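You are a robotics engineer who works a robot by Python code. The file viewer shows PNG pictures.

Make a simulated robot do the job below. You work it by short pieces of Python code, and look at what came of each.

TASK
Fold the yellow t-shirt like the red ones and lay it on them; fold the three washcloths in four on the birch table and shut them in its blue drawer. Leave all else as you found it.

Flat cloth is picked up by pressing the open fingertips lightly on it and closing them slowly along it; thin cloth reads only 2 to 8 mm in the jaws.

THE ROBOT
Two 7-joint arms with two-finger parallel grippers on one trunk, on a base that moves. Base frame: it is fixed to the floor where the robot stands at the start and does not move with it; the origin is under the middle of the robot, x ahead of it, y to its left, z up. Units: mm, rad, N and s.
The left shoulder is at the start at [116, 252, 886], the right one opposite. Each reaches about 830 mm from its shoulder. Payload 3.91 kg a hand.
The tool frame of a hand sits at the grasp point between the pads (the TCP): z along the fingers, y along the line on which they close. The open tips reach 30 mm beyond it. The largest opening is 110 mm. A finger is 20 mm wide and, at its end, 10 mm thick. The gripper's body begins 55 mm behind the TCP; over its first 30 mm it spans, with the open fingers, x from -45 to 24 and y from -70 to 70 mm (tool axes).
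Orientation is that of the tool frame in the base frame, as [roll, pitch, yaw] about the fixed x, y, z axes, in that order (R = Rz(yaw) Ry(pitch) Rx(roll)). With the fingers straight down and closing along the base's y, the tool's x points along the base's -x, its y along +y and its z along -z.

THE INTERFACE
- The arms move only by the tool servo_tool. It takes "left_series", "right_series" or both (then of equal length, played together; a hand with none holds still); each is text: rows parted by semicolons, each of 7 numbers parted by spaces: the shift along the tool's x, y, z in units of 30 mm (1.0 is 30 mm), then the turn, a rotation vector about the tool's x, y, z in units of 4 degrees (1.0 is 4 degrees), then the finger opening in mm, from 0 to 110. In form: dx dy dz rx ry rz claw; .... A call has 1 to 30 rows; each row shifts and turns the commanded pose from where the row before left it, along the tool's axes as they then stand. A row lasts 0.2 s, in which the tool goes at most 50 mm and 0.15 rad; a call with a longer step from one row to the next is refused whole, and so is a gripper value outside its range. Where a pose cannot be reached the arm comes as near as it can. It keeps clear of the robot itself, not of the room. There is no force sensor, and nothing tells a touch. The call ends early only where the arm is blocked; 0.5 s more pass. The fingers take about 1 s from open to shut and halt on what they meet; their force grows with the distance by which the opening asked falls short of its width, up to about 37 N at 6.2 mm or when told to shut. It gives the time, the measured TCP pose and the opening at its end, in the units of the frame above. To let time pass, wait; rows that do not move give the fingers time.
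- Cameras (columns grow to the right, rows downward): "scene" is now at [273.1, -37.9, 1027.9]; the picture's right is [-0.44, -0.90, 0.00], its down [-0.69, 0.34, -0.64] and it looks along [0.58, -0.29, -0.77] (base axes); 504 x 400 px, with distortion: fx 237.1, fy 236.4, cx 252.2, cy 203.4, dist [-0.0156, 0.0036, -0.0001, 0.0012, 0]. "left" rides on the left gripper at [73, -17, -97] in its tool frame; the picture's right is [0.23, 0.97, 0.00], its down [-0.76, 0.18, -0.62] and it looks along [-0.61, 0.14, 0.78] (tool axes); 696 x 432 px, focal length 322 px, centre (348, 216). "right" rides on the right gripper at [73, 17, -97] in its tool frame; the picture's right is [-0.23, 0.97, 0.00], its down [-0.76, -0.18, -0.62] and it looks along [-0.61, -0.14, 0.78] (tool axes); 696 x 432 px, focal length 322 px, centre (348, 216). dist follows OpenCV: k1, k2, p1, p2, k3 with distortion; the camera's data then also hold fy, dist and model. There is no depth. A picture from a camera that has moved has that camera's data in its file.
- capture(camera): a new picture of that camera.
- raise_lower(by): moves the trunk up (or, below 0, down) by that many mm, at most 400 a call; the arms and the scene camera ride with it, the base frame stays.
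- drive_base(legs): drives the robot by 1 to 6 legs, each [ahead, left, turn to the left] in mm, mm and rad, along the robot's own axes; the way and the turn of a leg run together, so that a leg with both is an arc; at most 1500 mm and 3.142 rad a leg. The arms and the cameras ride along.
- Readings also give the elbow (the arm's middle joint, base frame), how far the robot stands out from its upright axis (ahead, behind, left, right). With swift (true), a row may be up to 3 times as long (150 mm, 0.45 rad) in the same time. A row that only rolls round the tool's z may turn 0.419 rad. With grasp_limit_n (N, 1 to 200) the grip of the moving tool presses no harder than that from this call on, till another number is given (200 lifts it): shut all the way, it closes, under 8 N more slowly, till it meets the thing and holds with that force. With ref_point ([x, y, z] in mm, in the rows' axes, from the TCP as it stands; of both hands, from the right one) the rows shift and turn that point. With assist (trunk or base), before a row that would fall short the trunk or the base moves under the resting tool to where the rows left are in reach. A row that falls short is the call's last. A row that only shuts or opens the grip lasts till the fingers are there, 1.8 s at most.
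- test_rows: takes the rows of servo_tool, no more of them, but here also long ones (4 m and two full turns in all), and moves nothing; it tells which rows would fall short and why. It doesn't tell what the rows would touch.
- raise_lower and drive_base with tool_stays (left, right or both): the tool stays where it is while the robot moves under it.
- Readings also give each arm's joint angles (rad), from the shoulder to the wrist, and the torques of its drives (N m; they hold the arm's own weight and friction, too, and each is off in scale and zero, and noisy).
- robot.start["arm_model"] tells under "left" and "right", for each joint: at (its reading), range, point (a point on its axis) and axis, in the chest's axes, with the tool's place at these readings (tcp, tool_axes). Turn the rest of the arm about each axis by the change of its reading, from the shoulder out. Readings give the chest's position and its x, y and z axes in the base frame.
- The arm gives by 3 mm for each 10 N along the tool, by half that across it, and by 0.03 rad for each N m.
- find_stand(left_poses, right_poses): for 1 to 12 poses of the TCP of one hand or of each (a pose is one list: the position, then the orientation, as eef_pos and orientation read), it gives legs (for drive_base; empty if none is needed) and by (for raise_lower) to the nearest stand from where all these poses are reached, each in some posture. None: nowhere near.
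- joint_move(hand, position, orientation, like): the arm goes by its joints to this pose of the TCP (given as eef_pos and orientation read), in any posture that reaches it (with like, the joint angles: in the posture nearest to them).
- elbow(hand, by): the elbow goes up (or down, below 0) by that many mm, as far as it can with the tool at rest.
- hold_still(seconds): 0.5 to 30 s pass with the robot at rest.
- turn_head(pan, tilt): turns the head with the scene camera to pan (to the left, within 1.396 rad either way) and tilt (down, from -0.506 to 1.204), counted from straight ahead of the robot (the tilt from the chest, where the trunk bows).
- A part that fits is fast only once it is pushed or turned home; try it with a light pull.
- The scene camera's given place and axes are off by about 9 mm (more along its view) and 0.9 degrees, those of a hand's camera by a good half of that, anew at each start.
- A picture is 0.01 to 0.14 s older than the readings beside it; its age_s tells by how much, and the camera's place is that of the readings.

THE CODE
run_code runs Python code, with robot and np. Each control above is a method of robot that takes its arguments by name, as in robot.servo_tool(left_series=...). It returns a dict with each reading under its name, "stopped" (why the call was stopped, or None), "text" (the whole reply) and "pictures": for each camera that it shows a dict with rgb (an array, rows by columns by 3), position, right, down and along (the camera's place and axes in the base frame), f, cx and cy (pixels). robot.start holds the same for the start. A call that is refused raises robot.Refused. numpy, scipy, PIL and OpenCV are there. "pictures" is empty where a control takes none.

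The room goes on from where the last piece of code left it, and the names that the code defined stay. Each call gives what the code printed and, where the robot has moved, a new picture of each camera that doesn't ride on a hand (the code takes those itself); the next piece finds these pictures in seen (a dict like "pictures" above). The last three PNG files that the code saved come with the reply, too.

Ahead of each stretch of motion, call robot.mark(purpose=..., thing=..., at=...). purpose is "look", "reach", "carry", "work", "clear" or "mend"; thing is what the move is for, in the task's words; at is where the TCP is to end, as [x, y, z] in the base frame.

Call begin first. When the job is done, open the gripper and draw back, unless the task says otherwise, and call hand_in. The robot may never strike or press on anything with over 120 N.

Request:
begin()

```text
The code runs in /workdir/runs/start0.
clock: 0.0
left_eef_pos: [515.6, 97.6, 934.9]
left_orientation: [-3.14, 0.005, -3.138]
left_finger_gap: 110.0
left_joint angles: [2.587, 0.4, -1.215, 1.599, -1.274, 2.012, -1.824]
left_joint torques: [22.25, -1.02, 7.99, -2.29, 0.06, 0.01, -0.03]
left_elbow: [418.0, 355.1, 984.9]
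right_eef_pos: [475.8, -378.6, 907.6]
right_orientation: [-3.14, 0.009, 3.14]
right_finger_gap: 110.0
right_joint angles: [0.438, 2.18, 0.567, 1.845, 2.176, -1.588, 0.545]
right_joint torques: [10.87, 9.72, 6.15, -3.62, 0.15, 0.0, -0.13]
right_elbow: [198.8, -516.0, 1073.1]
trunk travel left (down, up): [-150.0, 364.0]
robot x, y, heading: [1.3, -0.7, -0.003]
stands out: [560.0, 320.0, 430.0, 600.0]
chest position: [101.4, 0.2, 899.4]
chest axes: [[0.7435, 0.0, -0.6687], [0.0, 1.0, 0.0], [0.6687, 0.0, 0.7435]]
head pan, tilt: [-0.461, 0.871]
at 0 s; pictures: scene
```

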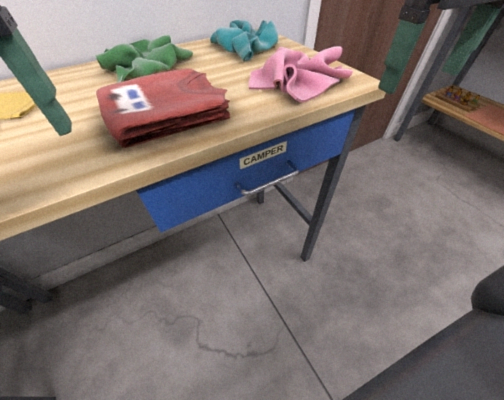

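```python
import numpy as np, cv2, json
from PIL import Image
print({k:(v if k not in('pictures','text','arm_model') else '...') for k,v in robot.start.items()})
print(robot.start['arm_model'])
def save(p,name,scale=1):
    im=Image.fromarray(p['rgb'])
    if scale!=1: im=im.resize((int(im.width*scale),int(im.height*scale)),Image.LANCZOS)
    im.save(name)
for c in ['scene','left','right']:
    r=robot.capture(camera=c)
    p=r['pictures'][c]
    print(c,{k:v for k,v in p.items() if k!='rgb'})
    save(p,c+'.png',2 if c=='scene' else 1.5)
print(r['text'])
```

```text
{'stopped': None, 'text': '...', 'clock': 0.0, 'left_eef_pos': [515.6, 97.6, 934.9], 'left_orientation': [-3.14, 0.005, -3.138], 'left_finger_gap': 110.0, 'left_joint angles': [2.587, 0.4, -1.215, 1.599, -1.274, 2.012, -1.824], 'left_joint torques': [22.25, -1.02, 7.99, -2.29, 0.06, 0.01, -0.03], 'left_elbow': [418.0, 355.1, 984.9], 'right_eef_pos': [475.8, -378.6, 907.6], 'right_orientation': [-3.14, 0.009, 3.14], 'right_finger_gap': 110.0, 'right_joint angles': [0.438, 2.18, 0.567, 1.845, 2.176, -1.588, 0.545], 'right_joint torques': [10.87, 9.72, 6.15, -3.62, 0.15, 0.0, -0.13], 'right_elbow': [198.8, -516.0, 1073.1], 'trunk travel left (down, up)': [-150.0, 364.0], 'robot x, y, heading': [1.3, -0.7, -0.003], 'stands out': [560.0, 320.0, 430.0, 600.0], 'chest position': [101.4, 0.2, 899.4], 'chest axes': [[0.7435, 0.0, -0.6687], [0.0, 1.0, 0.0], [0.6687, 0.0, 0.7435]], 'head pan, tilt': [-0.461, 0.871], 'pictures': '...', 'arm_model': '...'}
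{'left': {'at': [2.58658, 0.39916, -1.21388, 1.59837, -1.27374, 2.01236, -1.82457], 'range': [[-1.15192, 2.96706], [-0.40143, 2.56563], [-2.56563, 2.56563], [0.03491, 2.51327], [-2.86234, 2.86234], [-2.00713, 2.00713], [-3.00197, 3.00197]], 'point': [[20.0, 182.0, 0.0], [20.0, 252.0, 0.0], [68.5, 290.8, 78.2], [178.4, 355.4, 275.4], [181.3, 280.5, 345.7], [156.5, 97.9, 444.2], [193.6, 97.9, 403.6]], 'axis': [[0.0, -1.0, 0.0], [-0.8499, 0.0, 0.5269], [-0.4855, -0.3886, -0.7831], [0.8679, -0.3219, -0.3784], [0.1184, 0.8738, -0.4717], [0.7153, 0.2544, 0.6508], [-0.6732, 0.0013, 0.7394]], 'slides': [False, False, False, False, False, False, False], 'tcp': [284.4, 97.7, 303.7], 'tool_axes': [[-0.7394, -0.0034, -0.6732], [-0.0016, 1.0, -0.0033], [0.6732, -0.0013, -0.7394]]}, 'right': {'at': [0.4386, 2.17904, 0.56723, 1.84464, 2.17712, -1.5879, 0.54489], 'range': [[-1.15192, 2.96706], [-0.40143, 2.56563], [-2.56563, 2.56563], [0.03491, 2.51327], [-2.86234, 2.86234], [-2.00713, 2.00713], [-3.00197, 3.00197]], 'point': [[20.0, -182.0, 0.0], [20.0, -252.0, 0.0], [-4.2, -333.9, 51.7], [-43.5, -515.9, 194.9], [15.2, -486.2, 273.9], [144.8, -378.1, 397.0], [181.9, -378.3, 356.4]], 'axis': [[0.0, -1.0, 0.0], [-0.9054, 0.0, -0.4247], [-0.2427, -0.8206, 0.5174], [-0.7803, 0.482, 0.3985], [0.6205, 0.5175, 0.5892], [0.3808, -0.8557, 0.3505], [0.6748, -0.002, -0.738]], 'slides': [False, False, False, False, False, False, False], 'tcp': [273.0, -378.5, 256.8], 'tool_axes': [[-0.738, 0.001, -0.6748], [0.0021, 1.0, -0.0008], [0.6748, -0.002, -0.738]]}}
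scene {'position': array([ 273.1,  -37.9, 1027.9]), 'right': array([-0.4447, -0.8957,  0.    ]), 'down': array([-0.6853,  0.3403, -0.6438]), 'along': array([ 0.5767, -0.2863, -0.7652]), 'f': 237.1, 'cx': 252.2, 'cy': 203.4, 'fy': 236.4, 'dist': array([-0.0156,  0.0036, -0.0001,  0.0012,  0.    ]), 'model': 'radial', 'age_s': 0.025}
left {'position': array([ 442.9,   80.3, 1031.7]), 'right': array([-0.231 ,  0.973 , -0.0013]), 'down': array([0.7578, 0.1807, 0.627 ]), 'along': array([ 0.6103,  0.1439, -0.779 ]), 'f': 322.0, 'cx': 348.0, 'cy': 216.0, 'age_s': 0.039}
right {'position': array([ 400.9, -360.7, 1004.2]), 'right': array([2.277e-01, 9.737e-01, 8.000e-04]), 'down': array([ 0.7572, -0.1776,  0.6286]), 'along': array([ 0.6122, -0.1425, -0.7778]), 'f': 322.0, 'cx': 348.0, 'cy': 216.0, 'age_s': 0.046}
taken
at 0 s; pictures: scene.png, left.png, right.png
```

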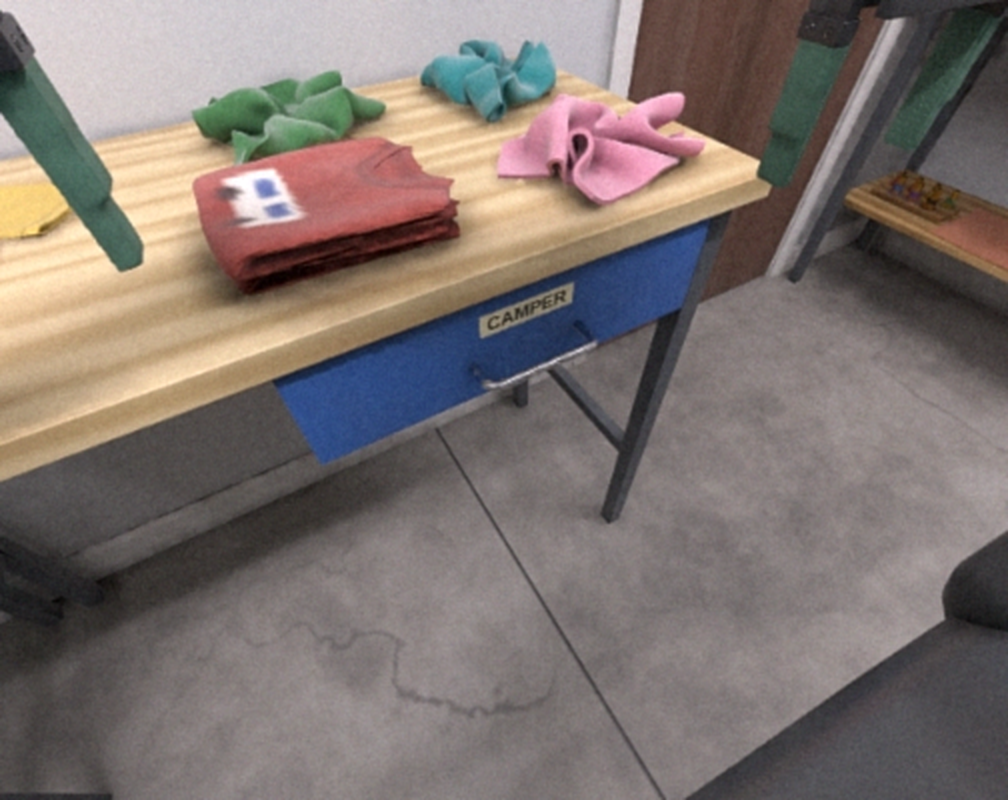

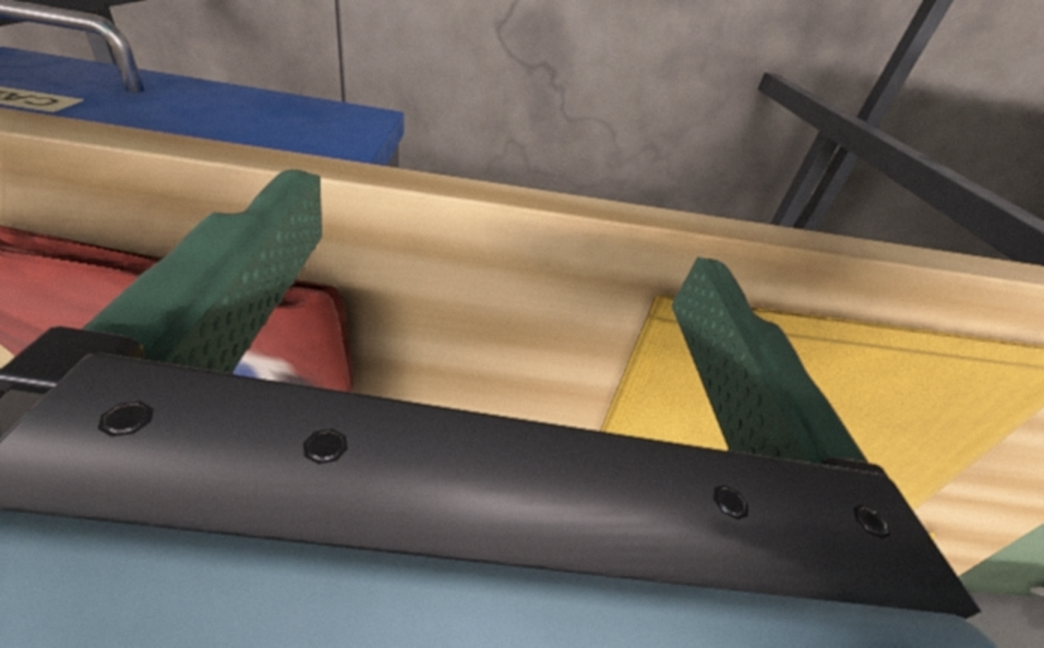

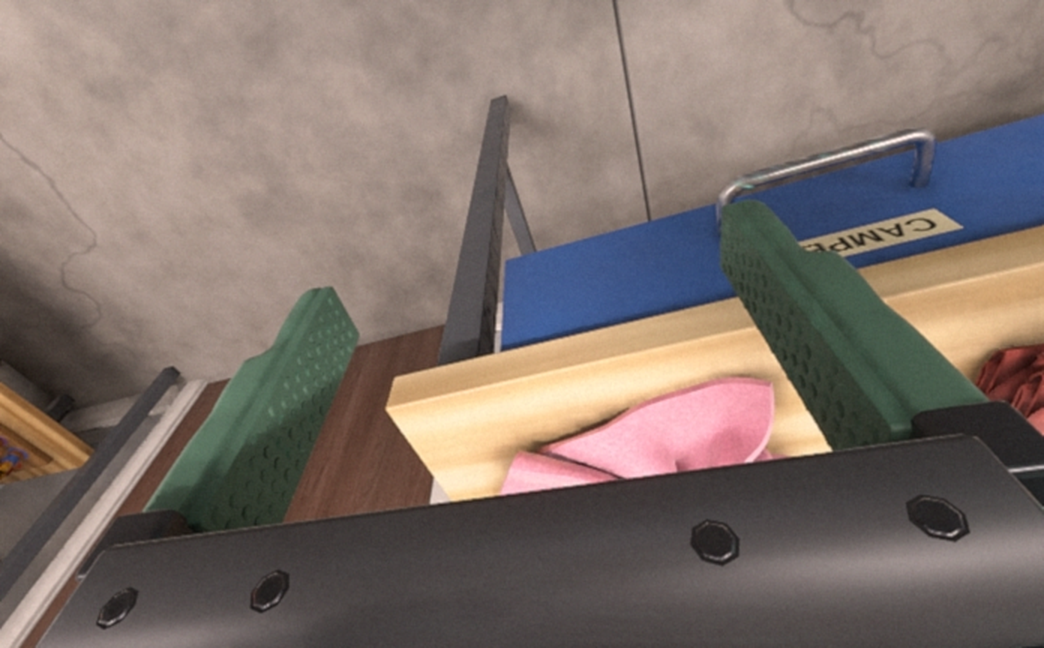

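```python
robot.mark(purpose="look",thing="yellow t-shirt",at=[515.6,97.6,934.9])
r=robot.turn_head(pan=0.45,tilt=0.6)
print(r['text'])
p=robot.capture(camera='scene')['pictures']['scene']; S1=p
print({k:v for k,v in p.items() if k!='rgb'})
save(p,'scene.png',2)
S0=robot.start['pictures']['scene']
```

```text
clock: 1.6
left_eef_pos: [515.6, 97.6, 934.9]
left_orientation: [-3.14, 0.005, -3.138]
left_finger_gap: 110.0
left_joint angles: [2.587, 0.4, -1.215, 1.599, -1.274, 2.012, -1.824]
left_joint torques: [22.03, -0.98, 7.99, -2.35, 0.05, 0.04, -0.04]
left_elbow: [418.0, 355.1, 984.9]
right_eef_pos: [475.8, -378.6, 907.6]
right_orientation: [-3.14, 0.009, 3.14]
right_finger_gap: 110.0
right_joint angles: [0.438, 2.18, 0.567, 1.845, 2.176, -1.588, 0.545]
right_joint torques: [10.82, 9.7, 6.2, -3.59, 0.14, 0.0, -0.1]
right_elbow: [198.8, -516.0, 1073.1]
trunk travel left (down, up): [-150.0, 364.0]
robot x, y, heading: [1.3, -0.7, -0.003]
stands out: [560.0, 320.0, 430.0, 600.0]
chest position: [101.4, 0.2, 899.4]
chest axes: [[0.7435, 0.0, -0.6687], [0.0, 1.0, 0.0], [0.6687, 0.0, 0.7435]]
head pan, tilt: [0.45, 0.599]
{'position': array([ 285.8,   43.1, 1053.2]), 'right': array([ 0.4354, -0.9003,  0.    ]), 'down': array([-0.5077, -0.2455, -0.8258]), 'along': array([ 0.7434,  0.3595, -0.564 ]), 'f': 237.1, 'cx': 252.2, 'cy': 203.4, 'fy': 236.4, 'dist': array([-0.0156,  0.0036, -0.0001,  0.0012,  0.    ]), 'model': 'radial', 'age_s': 0.038}
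at 2 s; pictures: scene, scene.png
```

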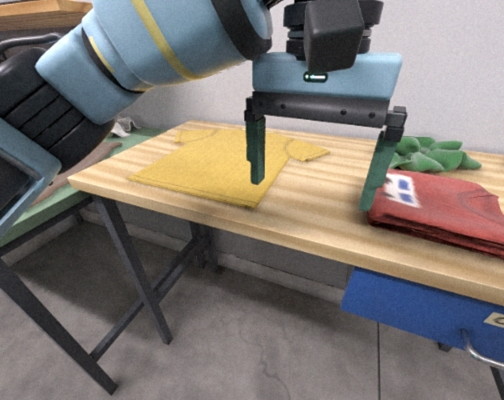

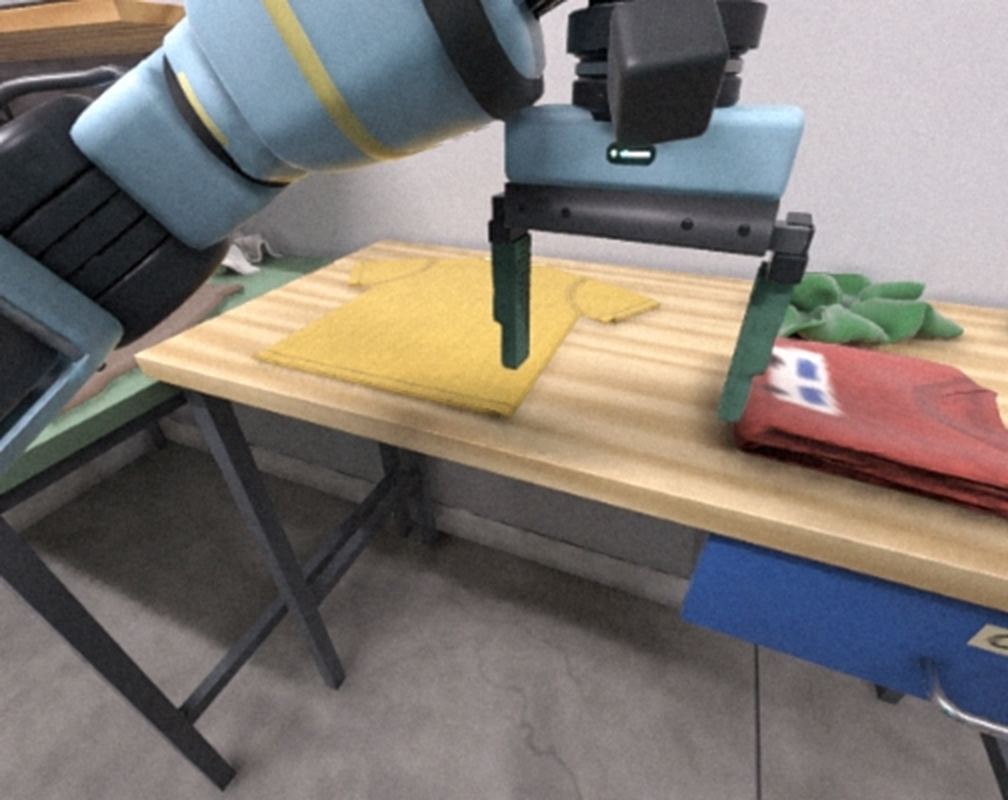

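```python
from scipy.spatial.transform import Rotation as Rot
def ray(p,u,v):
    fx=p['f']; fy=p.get('fy',fx)
    if 'dist' in p:
        K=np.array([[fx,0,p['cx']],[0,fy,p['cy']],[0,0,1]])
        x,y=cv2.undistortPoints(np.array([[[u,v]]],float),K,np.array(p['dist'],float))[0,0]
    else: x,y=(u-p['cx'])/fx,(v-p['cy'])/fy
    d=x*np.array(p['right'])+y*np.array(p['down'])+np.array(p['along'])
    return np.array(p['position'],float),d/np.linalg.norm(d)
def onz(p,u,v,z):
    o,d=ray(p,u,v); return o+d*(z-o[2])/d[2]
def tri(*obs):
    A=np.zeros((3,3));b=np.zeros(3);rs=[]
    for p,u,v in obs:
        o,d=ray(p,u,v);M=np.eye(3)-np.outer(d,d);A+=M;b+=M@o;rs.append((o,M))
    X=np.linalg.solve(A,b)
    return X.round(1),[round(float(np.linalg.norm(M@(X-o))),1) for o,M in rs]
def proj(p,X):
    X=np.atleast_2d(np.array(X,float))-np.array(p['position'])
    x=X@np.array(p['right']);y=X@np.array(p['down']);z=X@np.array(p['along'])
    x=x/z;y=y/z
    if 'dist' in p:
        k1,k2,p1,p2,k3=p['dist'];r2=x*x+y*y;c=1+k1*r2+k2*r2*r2+k3*r2**3
        x,y=x*c+2*p1*x*y+p2*(r2+2*x*x), y*c+p1*(r2+2*y*y)+2*p2*x*y
    return np.stack([x*p['f']+p['cx'],y*p.get('fy',p['f'])+p['cy']],-1),z
def cap(c): return robot.capture(camera=c)['pictures'][c]
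L0=cap('left');R0=cap('right')
print('hem corner',tri((L0,656/1.5,296/1.5),(S1,511/2,416/2)))
print('drawer LL',tri((L0,403/1.5,113/1.5),(S1,683/2,621/2),(S0,322/2,464/2)))
print('drawer LR',tri((R0,506/1.5,260/1.5),(S0,681/2,309/2)))
print('table corner bottom',tri((R0,393/1.5,378/1.5),(S0,768/2,195/2)))
print('pink corner',tri((R0,771/1.5,381/1.5),(S0,601/2,205/2)))
print('leg foot',tri((R0,499/1.5,97/1.5),(S0,610/2,521/2)))
print('handle base L',tri((R0,921/1.5,182/1.5),(S0,476/2,369/2),(L0,134/1.5,88/1.5)))
```

```text
hem corner (array([562.7, 173.8, 836.7]), [2.6, 2.6])
drawer LL (array([566.4,   9.5, 656.6]), [8.9, 6.6, 3.0])
drawer LR (array([ 583.9, -418.6,  680.9]), [5.7, 5.7])
table corner bottom (array([ 574.7, -478.5,  806.4]), [3.1, 3.1])
pink corner (array([ 588. , -282.8,  836.4]), [5.5, 5.5])
leg foot (array([ 605.5, -454.7,   72.4]), [8.8, 8.8])
handle base L (array([ 572.6, -146. ,  707.1]), [6.6, 9.4, 7.5])
at 2 s; pictures: none, as the robot has not moved
```

```python
def ortho(p,z,xr,yr,s=1.0,grid=50,name=None):
    xs=np.arange(xr[1],xr[0],-1/s); ys=np.arange(yr[1],yr[0],-1/s)
    Y,X=np.meshgrid(ys,xs)
    P=np.stack([X.ravel(),Y.ravel(),np.full(X.size,z)],-1)
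    uv,zz=proj(p,P); uv[zz<=0]=-10
    m=uv.reshape(X.shape+(2,)).astype(np.float32)
    im=cv2.remap(p['rgb'],m[...,0],m[...,1],cv2.INTER_CUBIC)
    im=np.ascontiguousarray(im)
    if grid:
        ov=im.copy()
        for x in range(int(np.ceil(xr[0]/grid)*grid),int(xr[1])+1,grid):
            r=int(round((xr[1]-x)*s)); cv2.line(ov,(0,r),(im.shape[1],r),(0,0,0),1)
        for y in range(int(np.ceil(yr[0]/grid)*grid),int(yr[1])+1,grid):
            c=int(round((yr[1]-y)*s)); cv2.line(ov,(c,0),(c,im.shape[0]),(0,0,0),1)
        im=cv2.addWeighted(im,0.8,ov,0.2,0)
        for x in range(int(np.ceil(xr[0]/grid)*grid),int(xr[1])+1,grid):
            r=int(round((xr[1]-x)*s)); cv2.putText(im,str(x),(2,r-2),0,0.4,(0,0,255),1)
        for y in range(int(np.ceil(yr[0]/grid)*grid),int(yr[1])+1,grid):
            c=int(round((yr[1]-y)*s)); cv2.putText(im,str(y),(c+1,12),0,0.4,(0,0,255),1)
    if name: Image.fromarray(im).save(name)
    return im
ortho(S1,835,(450,1200),(-300,850),1,name='o1.png')
ortho(S0,835,(450,1200),(-600,300),1,name='o0.png')
im=Image.fromarray(S0['rgb']).crop((80,20,260,160)).resize((1080,840),Image.BICUBIC);im.save('red.png')
```

```text
at 2 s; pictures: o1.png, o0.png, red.png
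```

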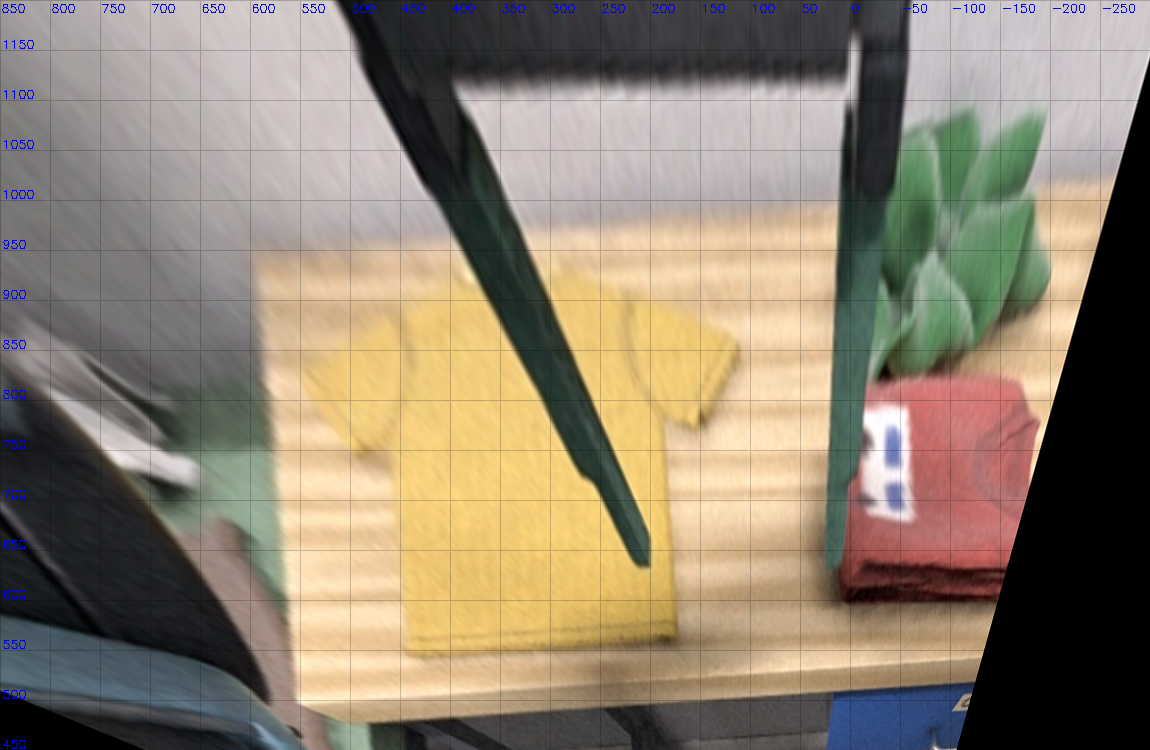

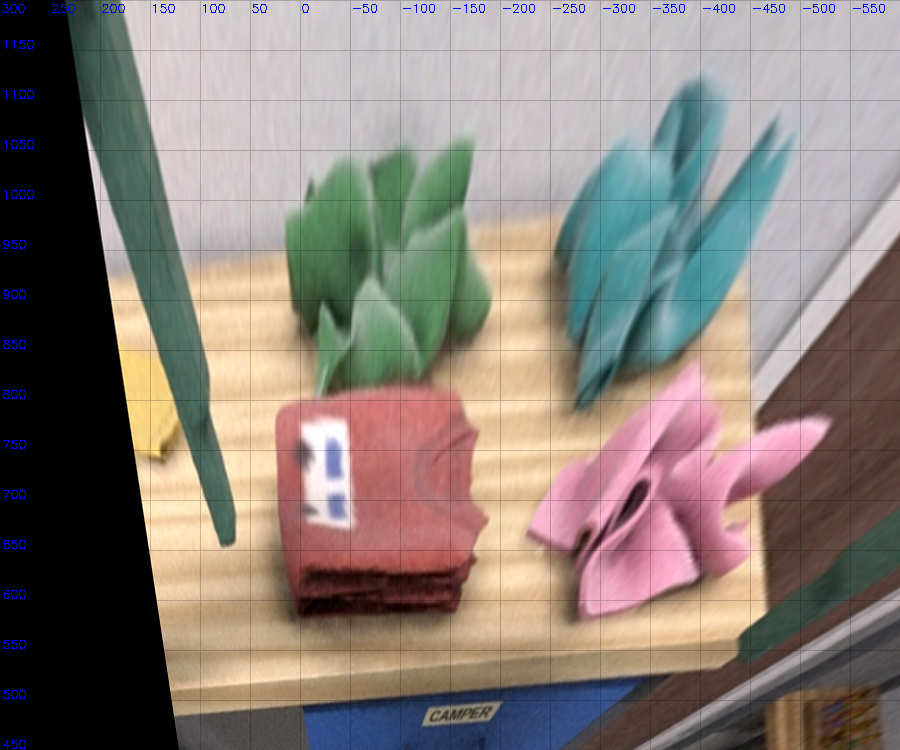

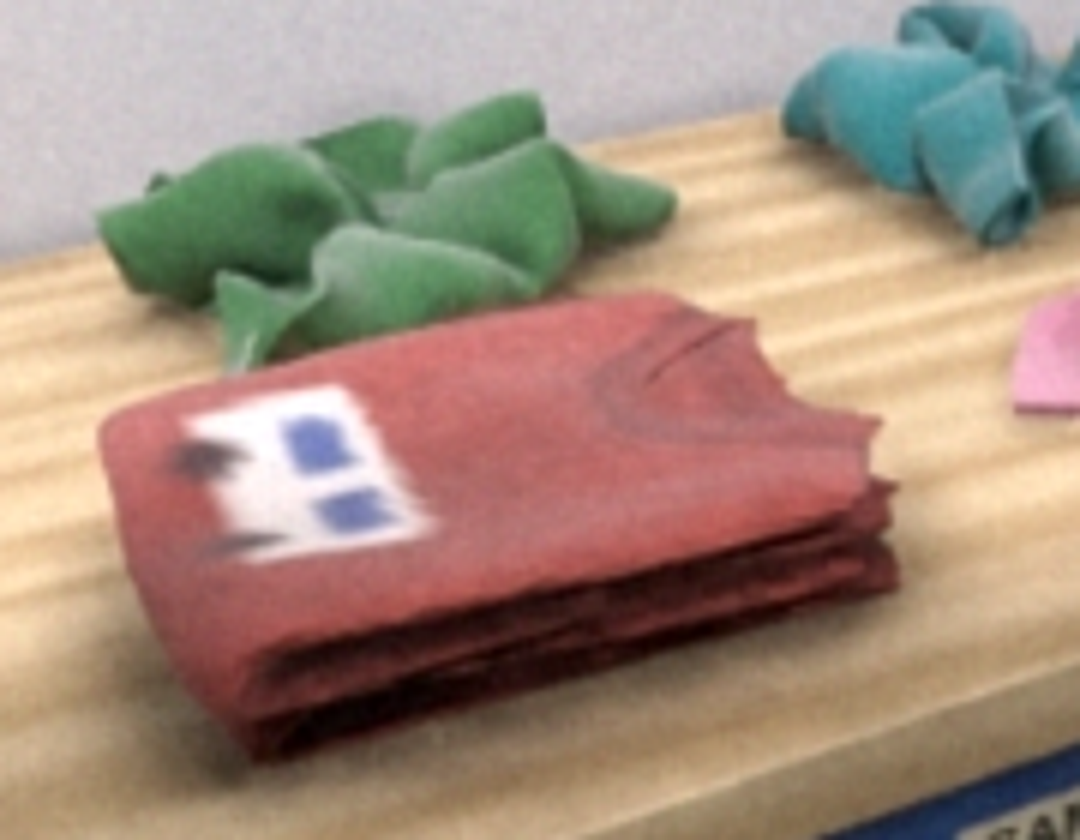

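```python
def show(r,keys=('left_eef_pos','left_orientation','left_finger_gap','right_eef_pos','right_orientation','right_finger_gap','robot x, y, heading','chest position','stopped')):
    for k in keys: print(k,r.get(k))
robot.mark(purpose="look",thing="birch table",at=[515.6,97.6,1185])
r=robot.raise_lower(by=250)
print(r['text'])
S2=cap('scene');print({k:v for k,v in S2.items() if k!='rgb'})
save(S2,'scene.png',2)
L1=cap('left');R1=cap('right');save(L1,'left.png',1.5);save(R1,'right.png',1.5)
```

```text
clock: 5.2
left_eef_pos: [516.2, 97.9, 1183.8]
left_orientation: [-3.138, 0.003, -3.138]
left_finger_gap: 110.0
left_joint angles: [2.328, 0.335, -1.257, 1.374, -1.365, 2.011, -2.009]
left_joint torques: [24.24, -1.21, 7.93, -1.94, 0.11, 0.08, 0.01]
left_elbow: [372.1, 334.9, 1235.8]
right_eef_pos: [475.8, -378.6, 1156.6]
right_orientation: [-3.14, 0.005, -3.141]
right_finger_gap: 110.0
right_joint angles: [0.042, 2.314, 0.564, 1.649, 2.231, -1.525, 0.433]
right_joint torques: [13.46, 8.7, 6.22, -3.99, 0.22, -0.07, -0.13]
right_elbow: [185.9, -486.1, 1341.1]
trunk travel left (down, up): [-400.0, 114.0]
robot x, y, heading: [1.3, -0.7, -0.003]
stands out: [570.0, 290.0, 410.0, 570.0]
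chest position: [46.4, 0.2, 1144.6]
chest axes: [[0.8918, 0.0, -0.4525], [0.0, 1.0, 0.0], [0.4525, 0.0, 0.8918]]
head pan, tilt: [0.45, 0.599]
{'position': array([ 203.9,   43.1, 1320. ]), 'right': array([ 0.4354, -0.9002,  0.    ]), 'down': array([-0.5078, -0.2456, -0.8257]), 'along': array([ 0.7433,  0.3596, -0.5641]), 'f': 237.1, 'cx': 252.2, 'cy': 203.4, 'fy': 236.4, 'dist': array([-0.0156,  0.0036, -0.0001,  0.0012,  0.    ]), 'model': 'radial', 'age_s': 0.04}
at 5 s; pictures: scene, scene.png, left.png, right.png
```

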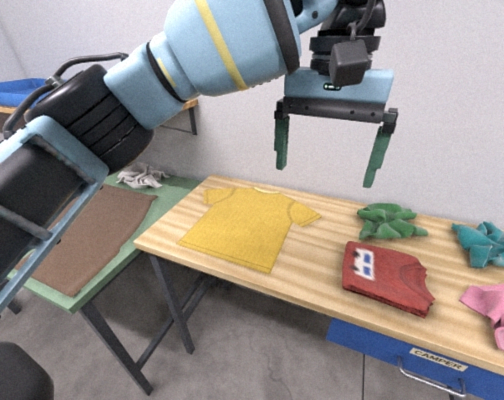

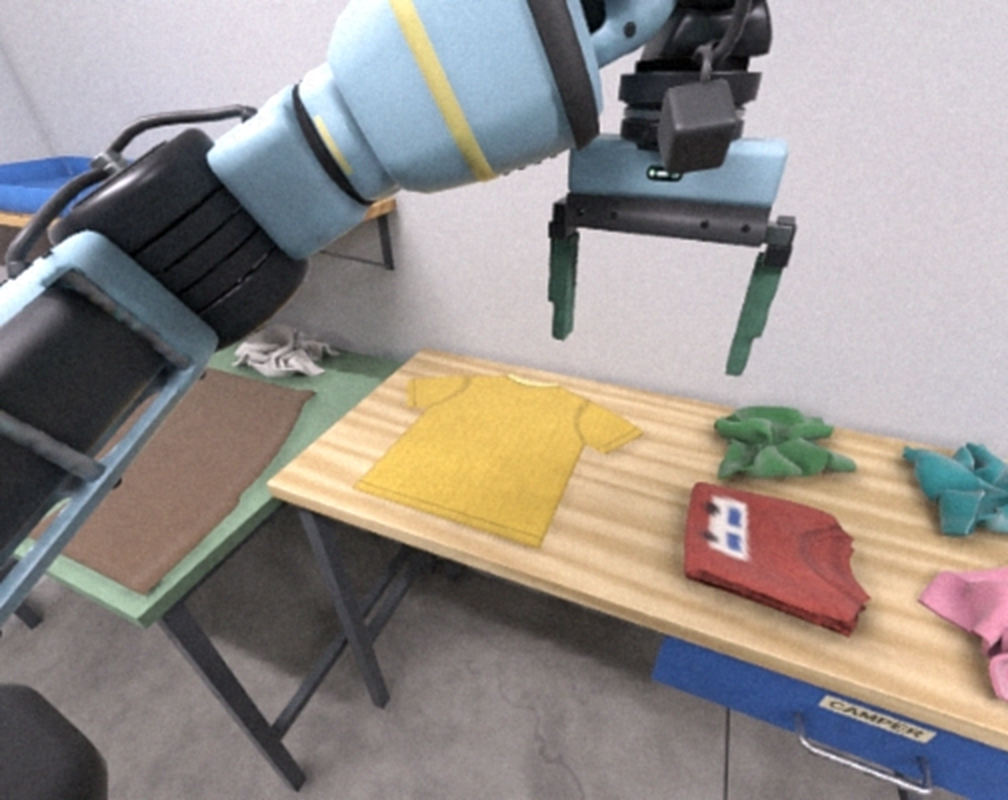

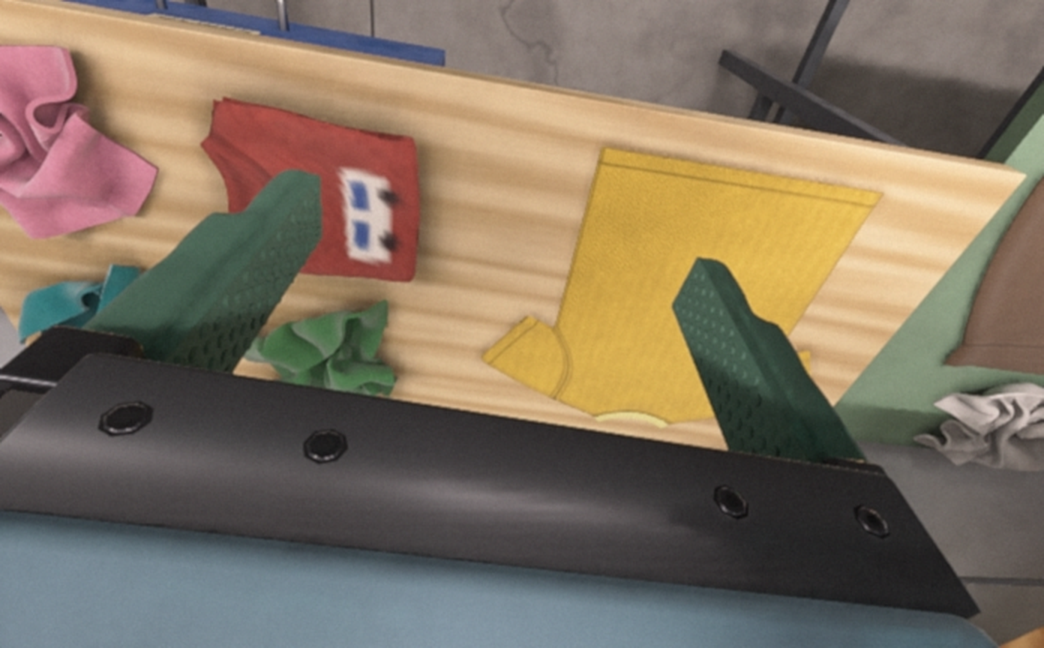

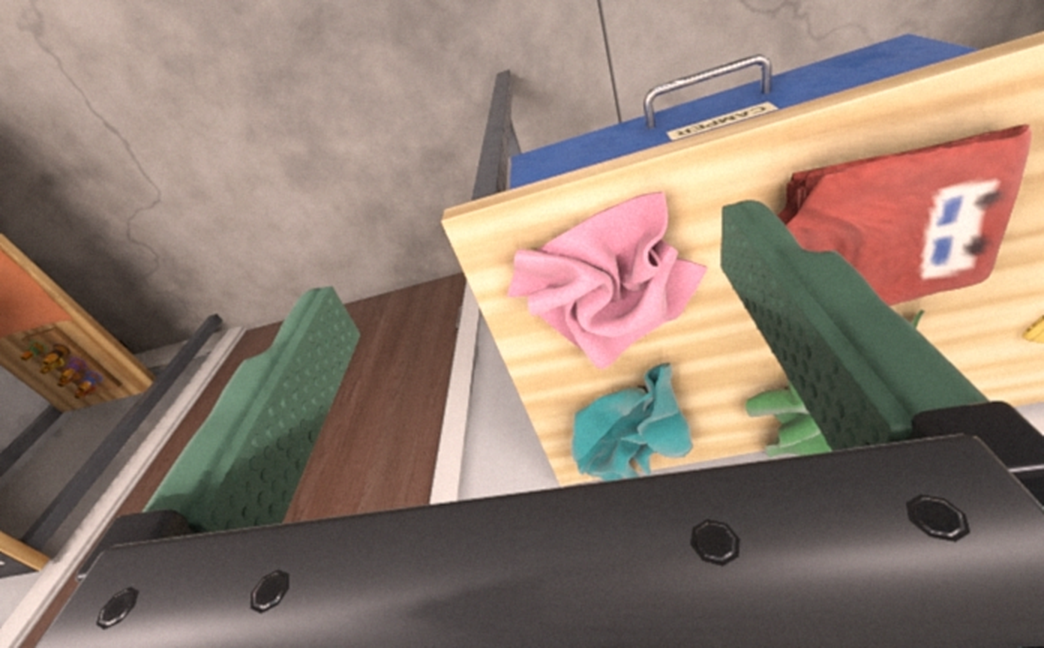

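```python
print('hem R',tri((L0,656/1.5,296/1.5),(L1,604/1.5,149/1.5)), tri((S1,511/2,416/2),(S2,541/2,546/2)),tri((L1,604/1.5,149/1.5),(S2,541/2,546/2)))
print('hem L',tri((L1,883/1.5,194/1.5),(S2,355/2,487/2)))
print('sleeve R tip',tri((L1,483/1.5,357/1.5),(S2,643/2,432/2)),tri((L1,483/1.5,357/1.5),(R1,1024/1.5,337/1.5)))
print('table corner L',tri((L1,1025/1.5,176/1.5),(S2,267/2,483/2)))
print('table corner R',tri((R1,442/1.5,221/1.5),(R0,388/1.5,407/1.5)))
print('pink corner',tri((R0,771/1.5,381/1.5),(R1,665/1.5,193/1.5),(L1,68/1.5,48/1.5)))
print('pink corner2',tri((R1,706/1.5,267/1.5),(L1,158/1.5,168/1.5)),tri((R1,706/1.5,267/1.5),(L1,158/1.5,168/1.5),(S2,919/2,600/2)))
print('red corner',tri((R1,1028/1.5,127/1.5),(L1,414/1.5,138/1.5)))
print('red print',tri((R1,949/1.5,211/1.5),(L1,358/1.5,194/1.5)),tri((R1,941/1.5,251/1.5),(L1,361/1.5,236/1.5)))
print('green leg foot',onz(S2,299/2,789/2,0),onz(S1,228/2,785/2,0), 'table leg',onz(S2,383/2,706/2,0))
print('green corner',tri((S2,141/2,617/2),(S1,0,0))[0]*0,onz(S2,141/2,617/2,720))
ortho(S2,835,(450,1050),(-400,700),1,name='o1.png')
ortho(L1,835,(450,1050),(-400,700),1,name='o0.png')
ortho(R1,835,(450,1050),(-600,300),1,name='o2.png')
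```

```text
hem R (array([584.6, 195.2, 800.8]), [0.9, 0.9]) (array([596. , 182.8, 812.1]), [3.6, 3.6]) (array([569.5, 176.9, 850.2]), [6.9, 6.9])
hem L (array([546.5, 442.7, 857.2]), [2.9, 2.9])
sleeve R tip (array([811.7, 112.5, 881.7]), [9.4, 9.4]) (array([881.6, 127.6, 819. ]), [9.3, 9.3])
table corner L (array([503.9, 569. , 846.8]), [1.1, 1.1])
table corner R (array([ 602.8, -491.7,  805.4]), [0.6, 0.6])
pink corner (array([ 607.6, -273.8,  825.8]), [1.4, 5.6, 6.6])
pink corner2 (array([ 706.8, -232. ,  813.7]), [6.2, 6.2]) (array([ 701. , -236.4,  825. ]), [4.4, 13.0, 11.5])
red corner (array([608.8,  17. , 841.3]), [6.3, 6.3])
red print (array([671.1, -29.1, 848.1]), [6.3, 6.3]) (array([714.6, -24.7, 849.2]), [5.6, 5.6])
green leg foot [349.16927894 633.20525402   0.        ] [348.77758169 635.09640811   0.        ] table leg [575.52398439 570.47987739   0.        ]
green corner [0. 0. 0.] [317.06792117 651.11935718 720.        ]
at 5 s; pictures: o1.png, o0.png, o2.png
```

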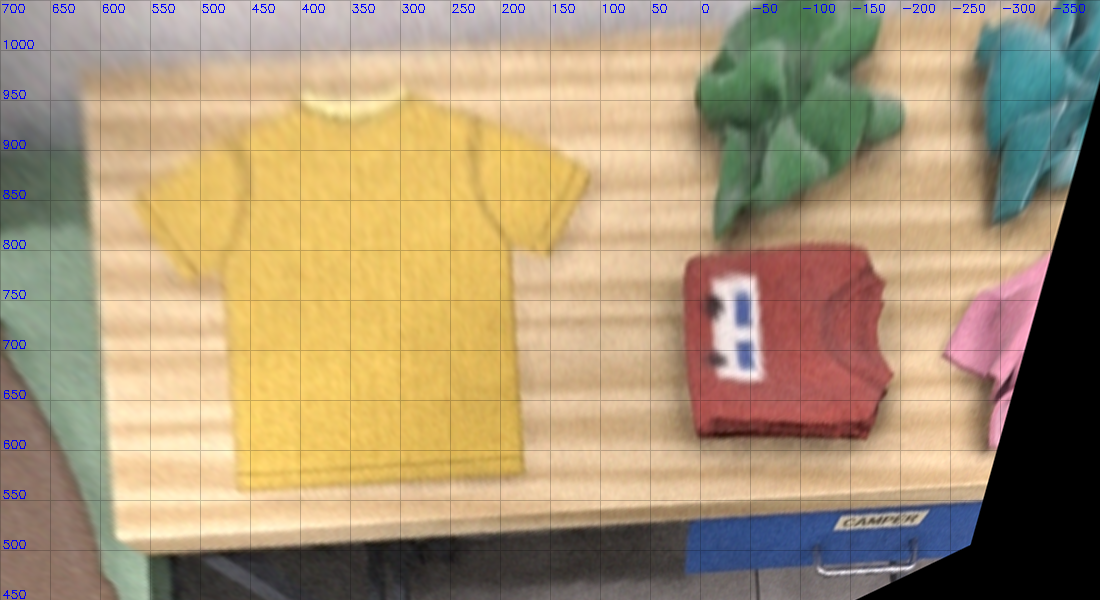

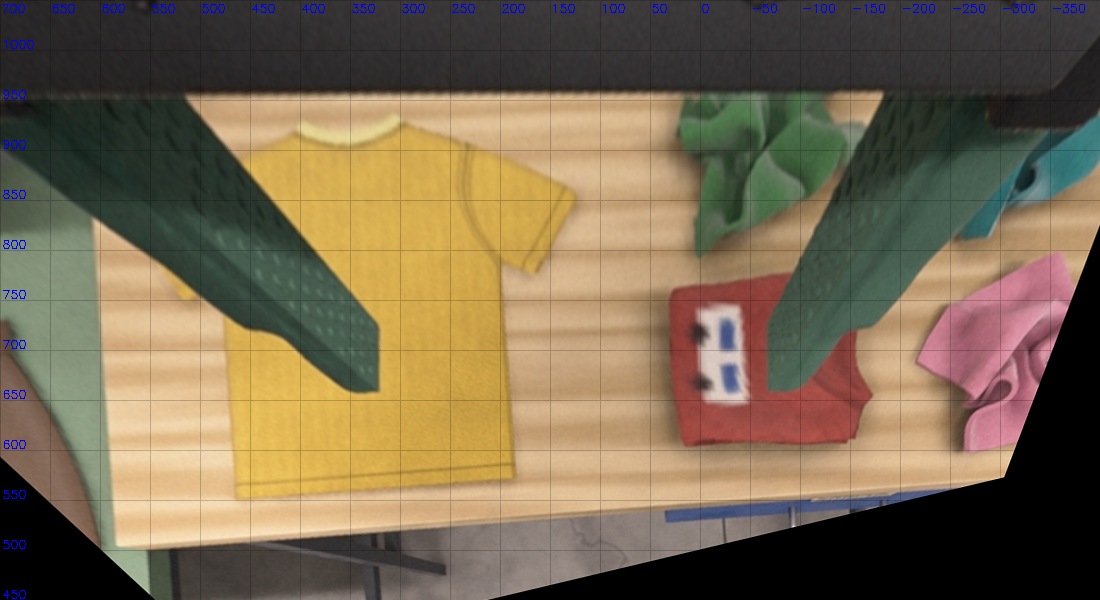

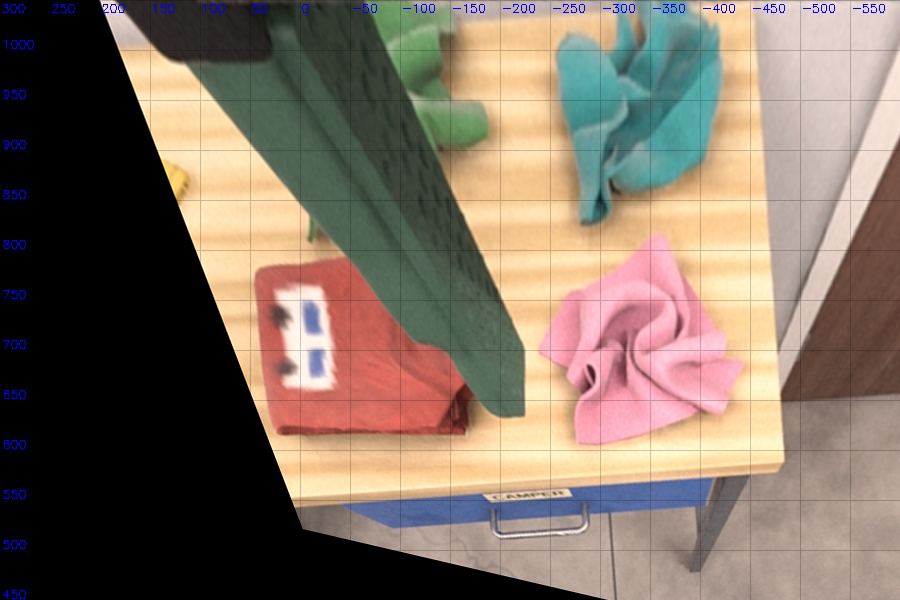

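```python
def crops(items,name,half=20,s=6,cols=6):
    # items: (label,p,u,v)
    tiles=[]
    for lab,p,u,v in items:
        M=np.array([[s,0,half*s-u*s],[0,s,half*s-v*s]],float)
        t=cv2.warpAffine(p['rgb'],M,(2*half*s,2*half*s),flags=cv2.INTER_CUBIC)
        c=half*s
        for d in (-1,1):
            cv2.line(t,(c+d*6,c),(c+d*18,c),(255,0,0),1);cv2.line(t,(c,c+d*6),(c,c+d*18),(255,0,0),1)
        cv2.putText(t,lab,(2,12),0,0.45,(255,0,255),1)
        tiles.append(t)
    while len(tiles)%cols: tiles.append(np.zeros_like(tiles[0]))
    Image.fromarray(np.vstack([np.hstack(tiles[i:i+cols]) for i in range(0,len(tiles),cols)])).save(name)
PIC=dict(S0=S0,S1=S1,S2=S2,L0=L0,L1=L1,R0=R0,R1=R1)
def sc(n,u,v):
    k=2 if n[0]=='S' else 1.5
    return (n,(u+.5)/k-.5,(v+.5)/k-.5)
OBS={
'hemR':[sc('L0',656,296),sc('L1',604,149),sc('S1',511,416),sc('S2',541,546)],
'hemL':[sc('L1',883,194),sc('S1',254,357),sc('S2',355,487)],
'slvR':[sc('L1',483,357),sc('S1',661,304),sc('S2',643,432),sc('R1',1024,337)],
'slvR2':[sc('L1',527,316),sc('S1',612,323),sc('S2',607,453),sc('S0',41,235)],
'tabL':[sc('L1',1025,176),sc('S1',135,356),sc('S2',267,483)],
'tabR':[sc('R1',442,221),sc('R0',388,407)],
'pink1':[sc('R0',771,381),sc('R1',665,193),sc('L1',68,48),sc('S0',601,205),sc('S2',995,697)],
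'pink2':[sc('R1',706,267),sc('L1',158,168),sc('S2',919,600),sc('S0',498,175)],
'drLL':[sc('L0',403,113),sc('S1',683,621),sc('S0',322,464),sc('L1',444,51),sc('S2',653,680),sc('R1',909,34)],
'drLR':[sc('R0',506,260),sc('S0',681,309),sc('R1',511,158)],
'labUL':[sc('S0',479,318),sc('R0',962,227),sc('R1',778,108),sc('S2',826,695),sc('L0',82,100)],
}
it=[(k+' '+n,PIC[n],u,v) for k,o in OBS.items() for n,u,v in o]
crops(it[:24],'c1.png',half=14,s=7);crops(it[24:],'c2.png',half=14,s=7)
```

```text
at 5 s; pictures: c1.png, c2.png
```

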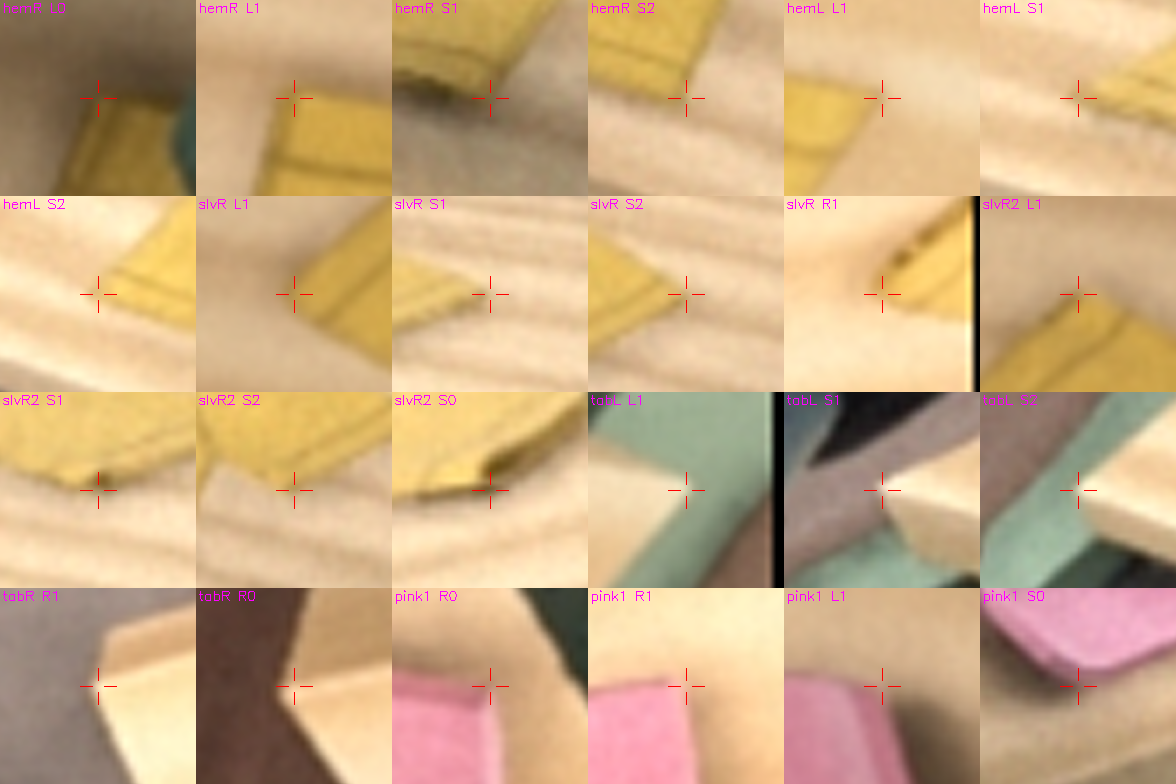

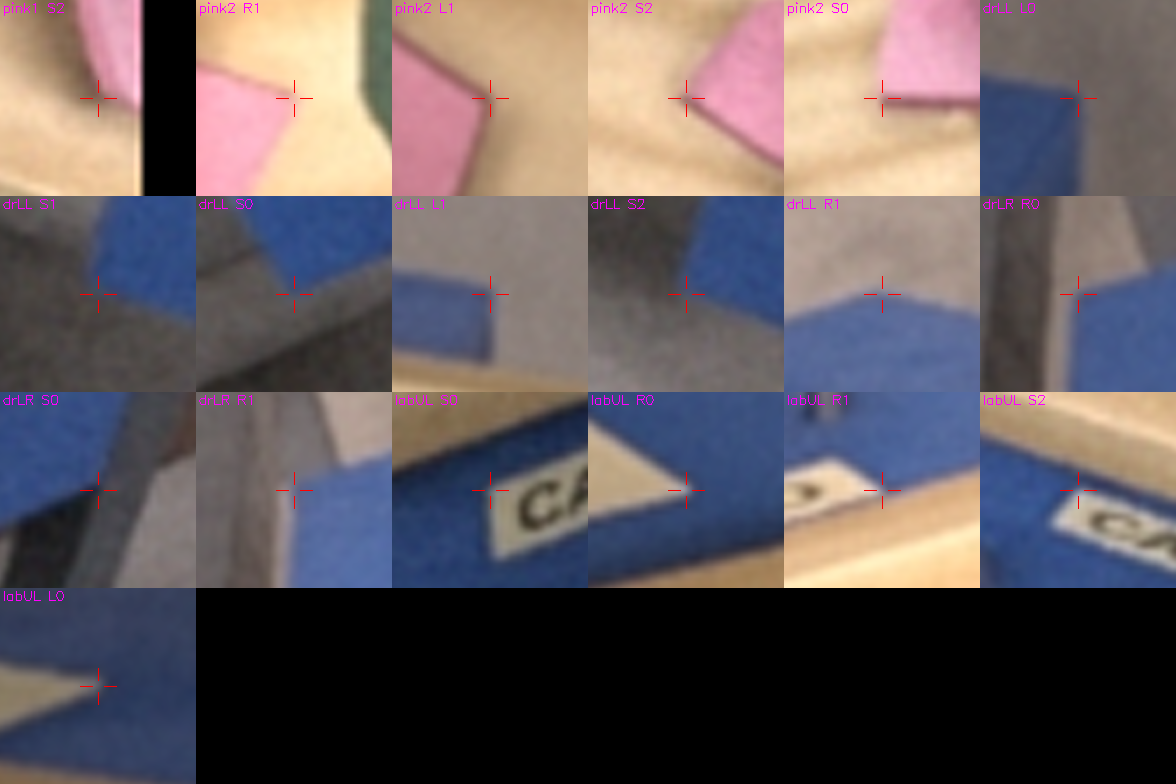

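```python
corr={('hemR','L0'):(0,-8),('hemR','L1'):(-14,-13),('hemR','S1'):(0,-3),('hemR','S2'):(-6,6),('hemL','L1'):(-5,-5),('hemL','S1'):(8,0),('hemL','S2'):(3,0),
('slvR','S1'):(-3,0),('slvR','R1'):(-14,5),('tabL','L1'):(-3,-6),('tabL','S1'):(-5,-3),('tabR','R1'):(-4,0),('tabR','R0'):(-14,0),
('drLL','L0'):(3,-6),('drLL','S1'):(-13,-6),('drLL','L1'):(3,-7),('drLL','S2'):(-10,-3),('drLL','R1'):(-8,-3),('drLR','R0'):(-7,5),('drLR','S0'):(5,-10),('drLR','R1'):(0,-3),('labUL','S2'):(-5,-4),('labUL','L0'):(4,0),('pink2','S0'):(-6,-2)}
O={}
for k,o in OBS.items():
    if k in('pink1','slvR2'): continue
    O[k]=[(n,u+corr.get((k,n),(0,0))[0]/7,v+corr.get((k,n),(0,0))[1]/7) for n,u,v in o if not (k=='labUL' and n=='R1')]
O['foot']=[sc('R0',499,97),sc('S0',610,521),sc('R1',504,72)]
O['gfoot']=[sc('S2',299,789),sc('S1',228,785)]
O['tfoot']=[sc('S2',383,706),sc('S1',337,688),sc('L0',762,84),sc('L1',720,58)]
from scipy.optimize import least_squares
CAL={'S':np.zeros(6),'L':np.zeros(6),'R':np.zeros(6)}
def adj(p,c):
    A=np.stack([p['right'],p['down'],p['along']],1)
    q=dict(p);q['position']=np.array(p['position'])+A@c[:3]
    A2=A@Rot.from_rotvec(c[3:]).as_matrix()
    q['right'],q['down'],q['along']=A2.T
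    return q
def BA(O,PIC,planar,floor=(),verbose=True):
    names=list(O);pn=sorted({n for o in O.values() for n,_,_ in o})
    X0=[tri(*[(PIC[n],u,v) for n,u,v in O[k]])[0] for k in names]
    x0=np.concatenate([np.zeros(18),[825],np.zeros(6*len(pn)),np.ravel(X0)])
    sg={'S':np.array([4,4,7,.009,.009,.009]),'L':np.array([2.5,2.5,4,.0055,.0055,.0055]),'R':np.array([2.5,2.5,4,.0055,.0055,.0055])}
    sp={'S':np.array([1,1,1,.002,.002,.002]),'L':np.array([2,2,2,.004,.004,.004]),'R':np.array([2,2,2,.004,.004,.004])}
    def f(x):
        cal={k:x[6*i:6*i+6] for i,k in enumerate('SLR')}
        zt=x[18];pp=x[19:19+6*len(pn)].reshape(-1,6);X=x[19+6*len(pn):].reshape(-1,3)
        Q={n:adj(PIC[n],cal[n[0]]+pp[i]) for i,n in enumerate(pn)}
        res=[cal[k]/sg[k] for k in 'SLR']+[pp[i]/sp[n[0]] for i,n in enumerate(pn)]
        for k,Xk in zip(names,X):
            for n,u,v in O[k]:
                res.append((proj(Q[n],Xk)[0][0]-[u,v])/(2.5 if 'foot' in k else 0.7))
            if k in planar: res.append([(Xk[2]-zt-planar[k])/1.5])
            if k in floor: res.append([Xk[2]/3])
        return np.concatenate(res)
    s=least_squares(f,x0,x_scale='jac',loss='soft_l1',f_scale=2)
    C=np.linalg.inv(s.jac.T@s.jac)
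    x=s.x
    if verbose:
        print('cost',s.cost,'n',len(s.fun),'zt',x[18],'+-',C[18,18]**.5)
        for i,k in enumerate('SLR'): print(k,x[6*i:6*i+3].round(1),np.degrees(x[6*i+3:6*i+6]).round(2))
        for k,Xk in zip(names,x[19+6*len(pn):].reshape(-1,3)): print(k,Xk.round(1))
    return {k:x[6*i:6*i+6] for i,k in enumerate('SLR')},x[18]
CAL,ZT=BA(O,PIC,dict(hemR=2,hemL=2,slvR=2,tabL=0,tabR=0),floor=('foot','gfoot','tfoot'))
```

```text
cost 44.60787787122057 n 152 zt 805.4683889449335 +- 3.7945502643618125
S [-2.5  3.7  5.7] [-0.28 -0.95  0.17]
L [-0.4  5.9 -4.1] [-0.12 -0.13 -0.19]
R [-1.3 -2.8  1.1] [ 0.15 -0.26 -0.33]
hemR [587.5 193.1 808.1]
hemL [567.  490.9 807.7]
slvR [893.5 128.8 807.5]
tabL [516.3 622.9 805. ]
tabR [ 596.3 -495.   805.1]
pink2 [ 709.6 -236.   808.7]
drLL [568.7  16.2 652.1]
drLR [ 600.7 -427.5  653.5]
labUL [ 578.  -151.1  751. ]
foot [ 6.237e+02 -4.673e+02 -1.000e-01]
gfoot [332.1 649.4  -0. ]
tfoot [ 5.582e+02  5.848e+02 -1.000e-01]
at 5 s; pictures: none, as the robot has not moved
```

```python
def capc(c):
    p=robot.capture(camera=c)['pictures'][c]
    q=adj(p,CAL[{'scene':'S','left':'L','right':'R'}[c]]);q['raw']=p
    return q
S2c=adj(S2,CAL['S']);L1c=adj(L1,CAL['L']);R1c=adj(R1,CAL['R'])
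ortho(S2c,807,(450,1100),(-400,700),1,name='o1.png')
ortho(L1c,807,(450,1100),(-400,700),1,name='o0.png')
ortho(R1c,807,(450,1150),(-600,300),1,name='o2.png')
print('red corner',tri((R1c,1028/1.5,127/1.5),(L1c,414/1.5,138/1.5)))
print('red print',tri((R1c,949/1.5,211/1.5),(L1c,358/1.5,194/1.5),(S2c,736/2,517/2)),tri((R1c,941/1.5,251/1.5),(L1c,361/1.5,236/1.5)))
```

```text
red corner (array([611.2,  14.9, 835.2]), [0.6, 0.6])
red print (array([675.6, -29.8, 857.2]), [11.7, 7.7, 18.0]) (array([717.9, -27. , 844.8]), [1.1, 1.1])
at 5 s; pictures: o1.png, o0.png, o2.png
```

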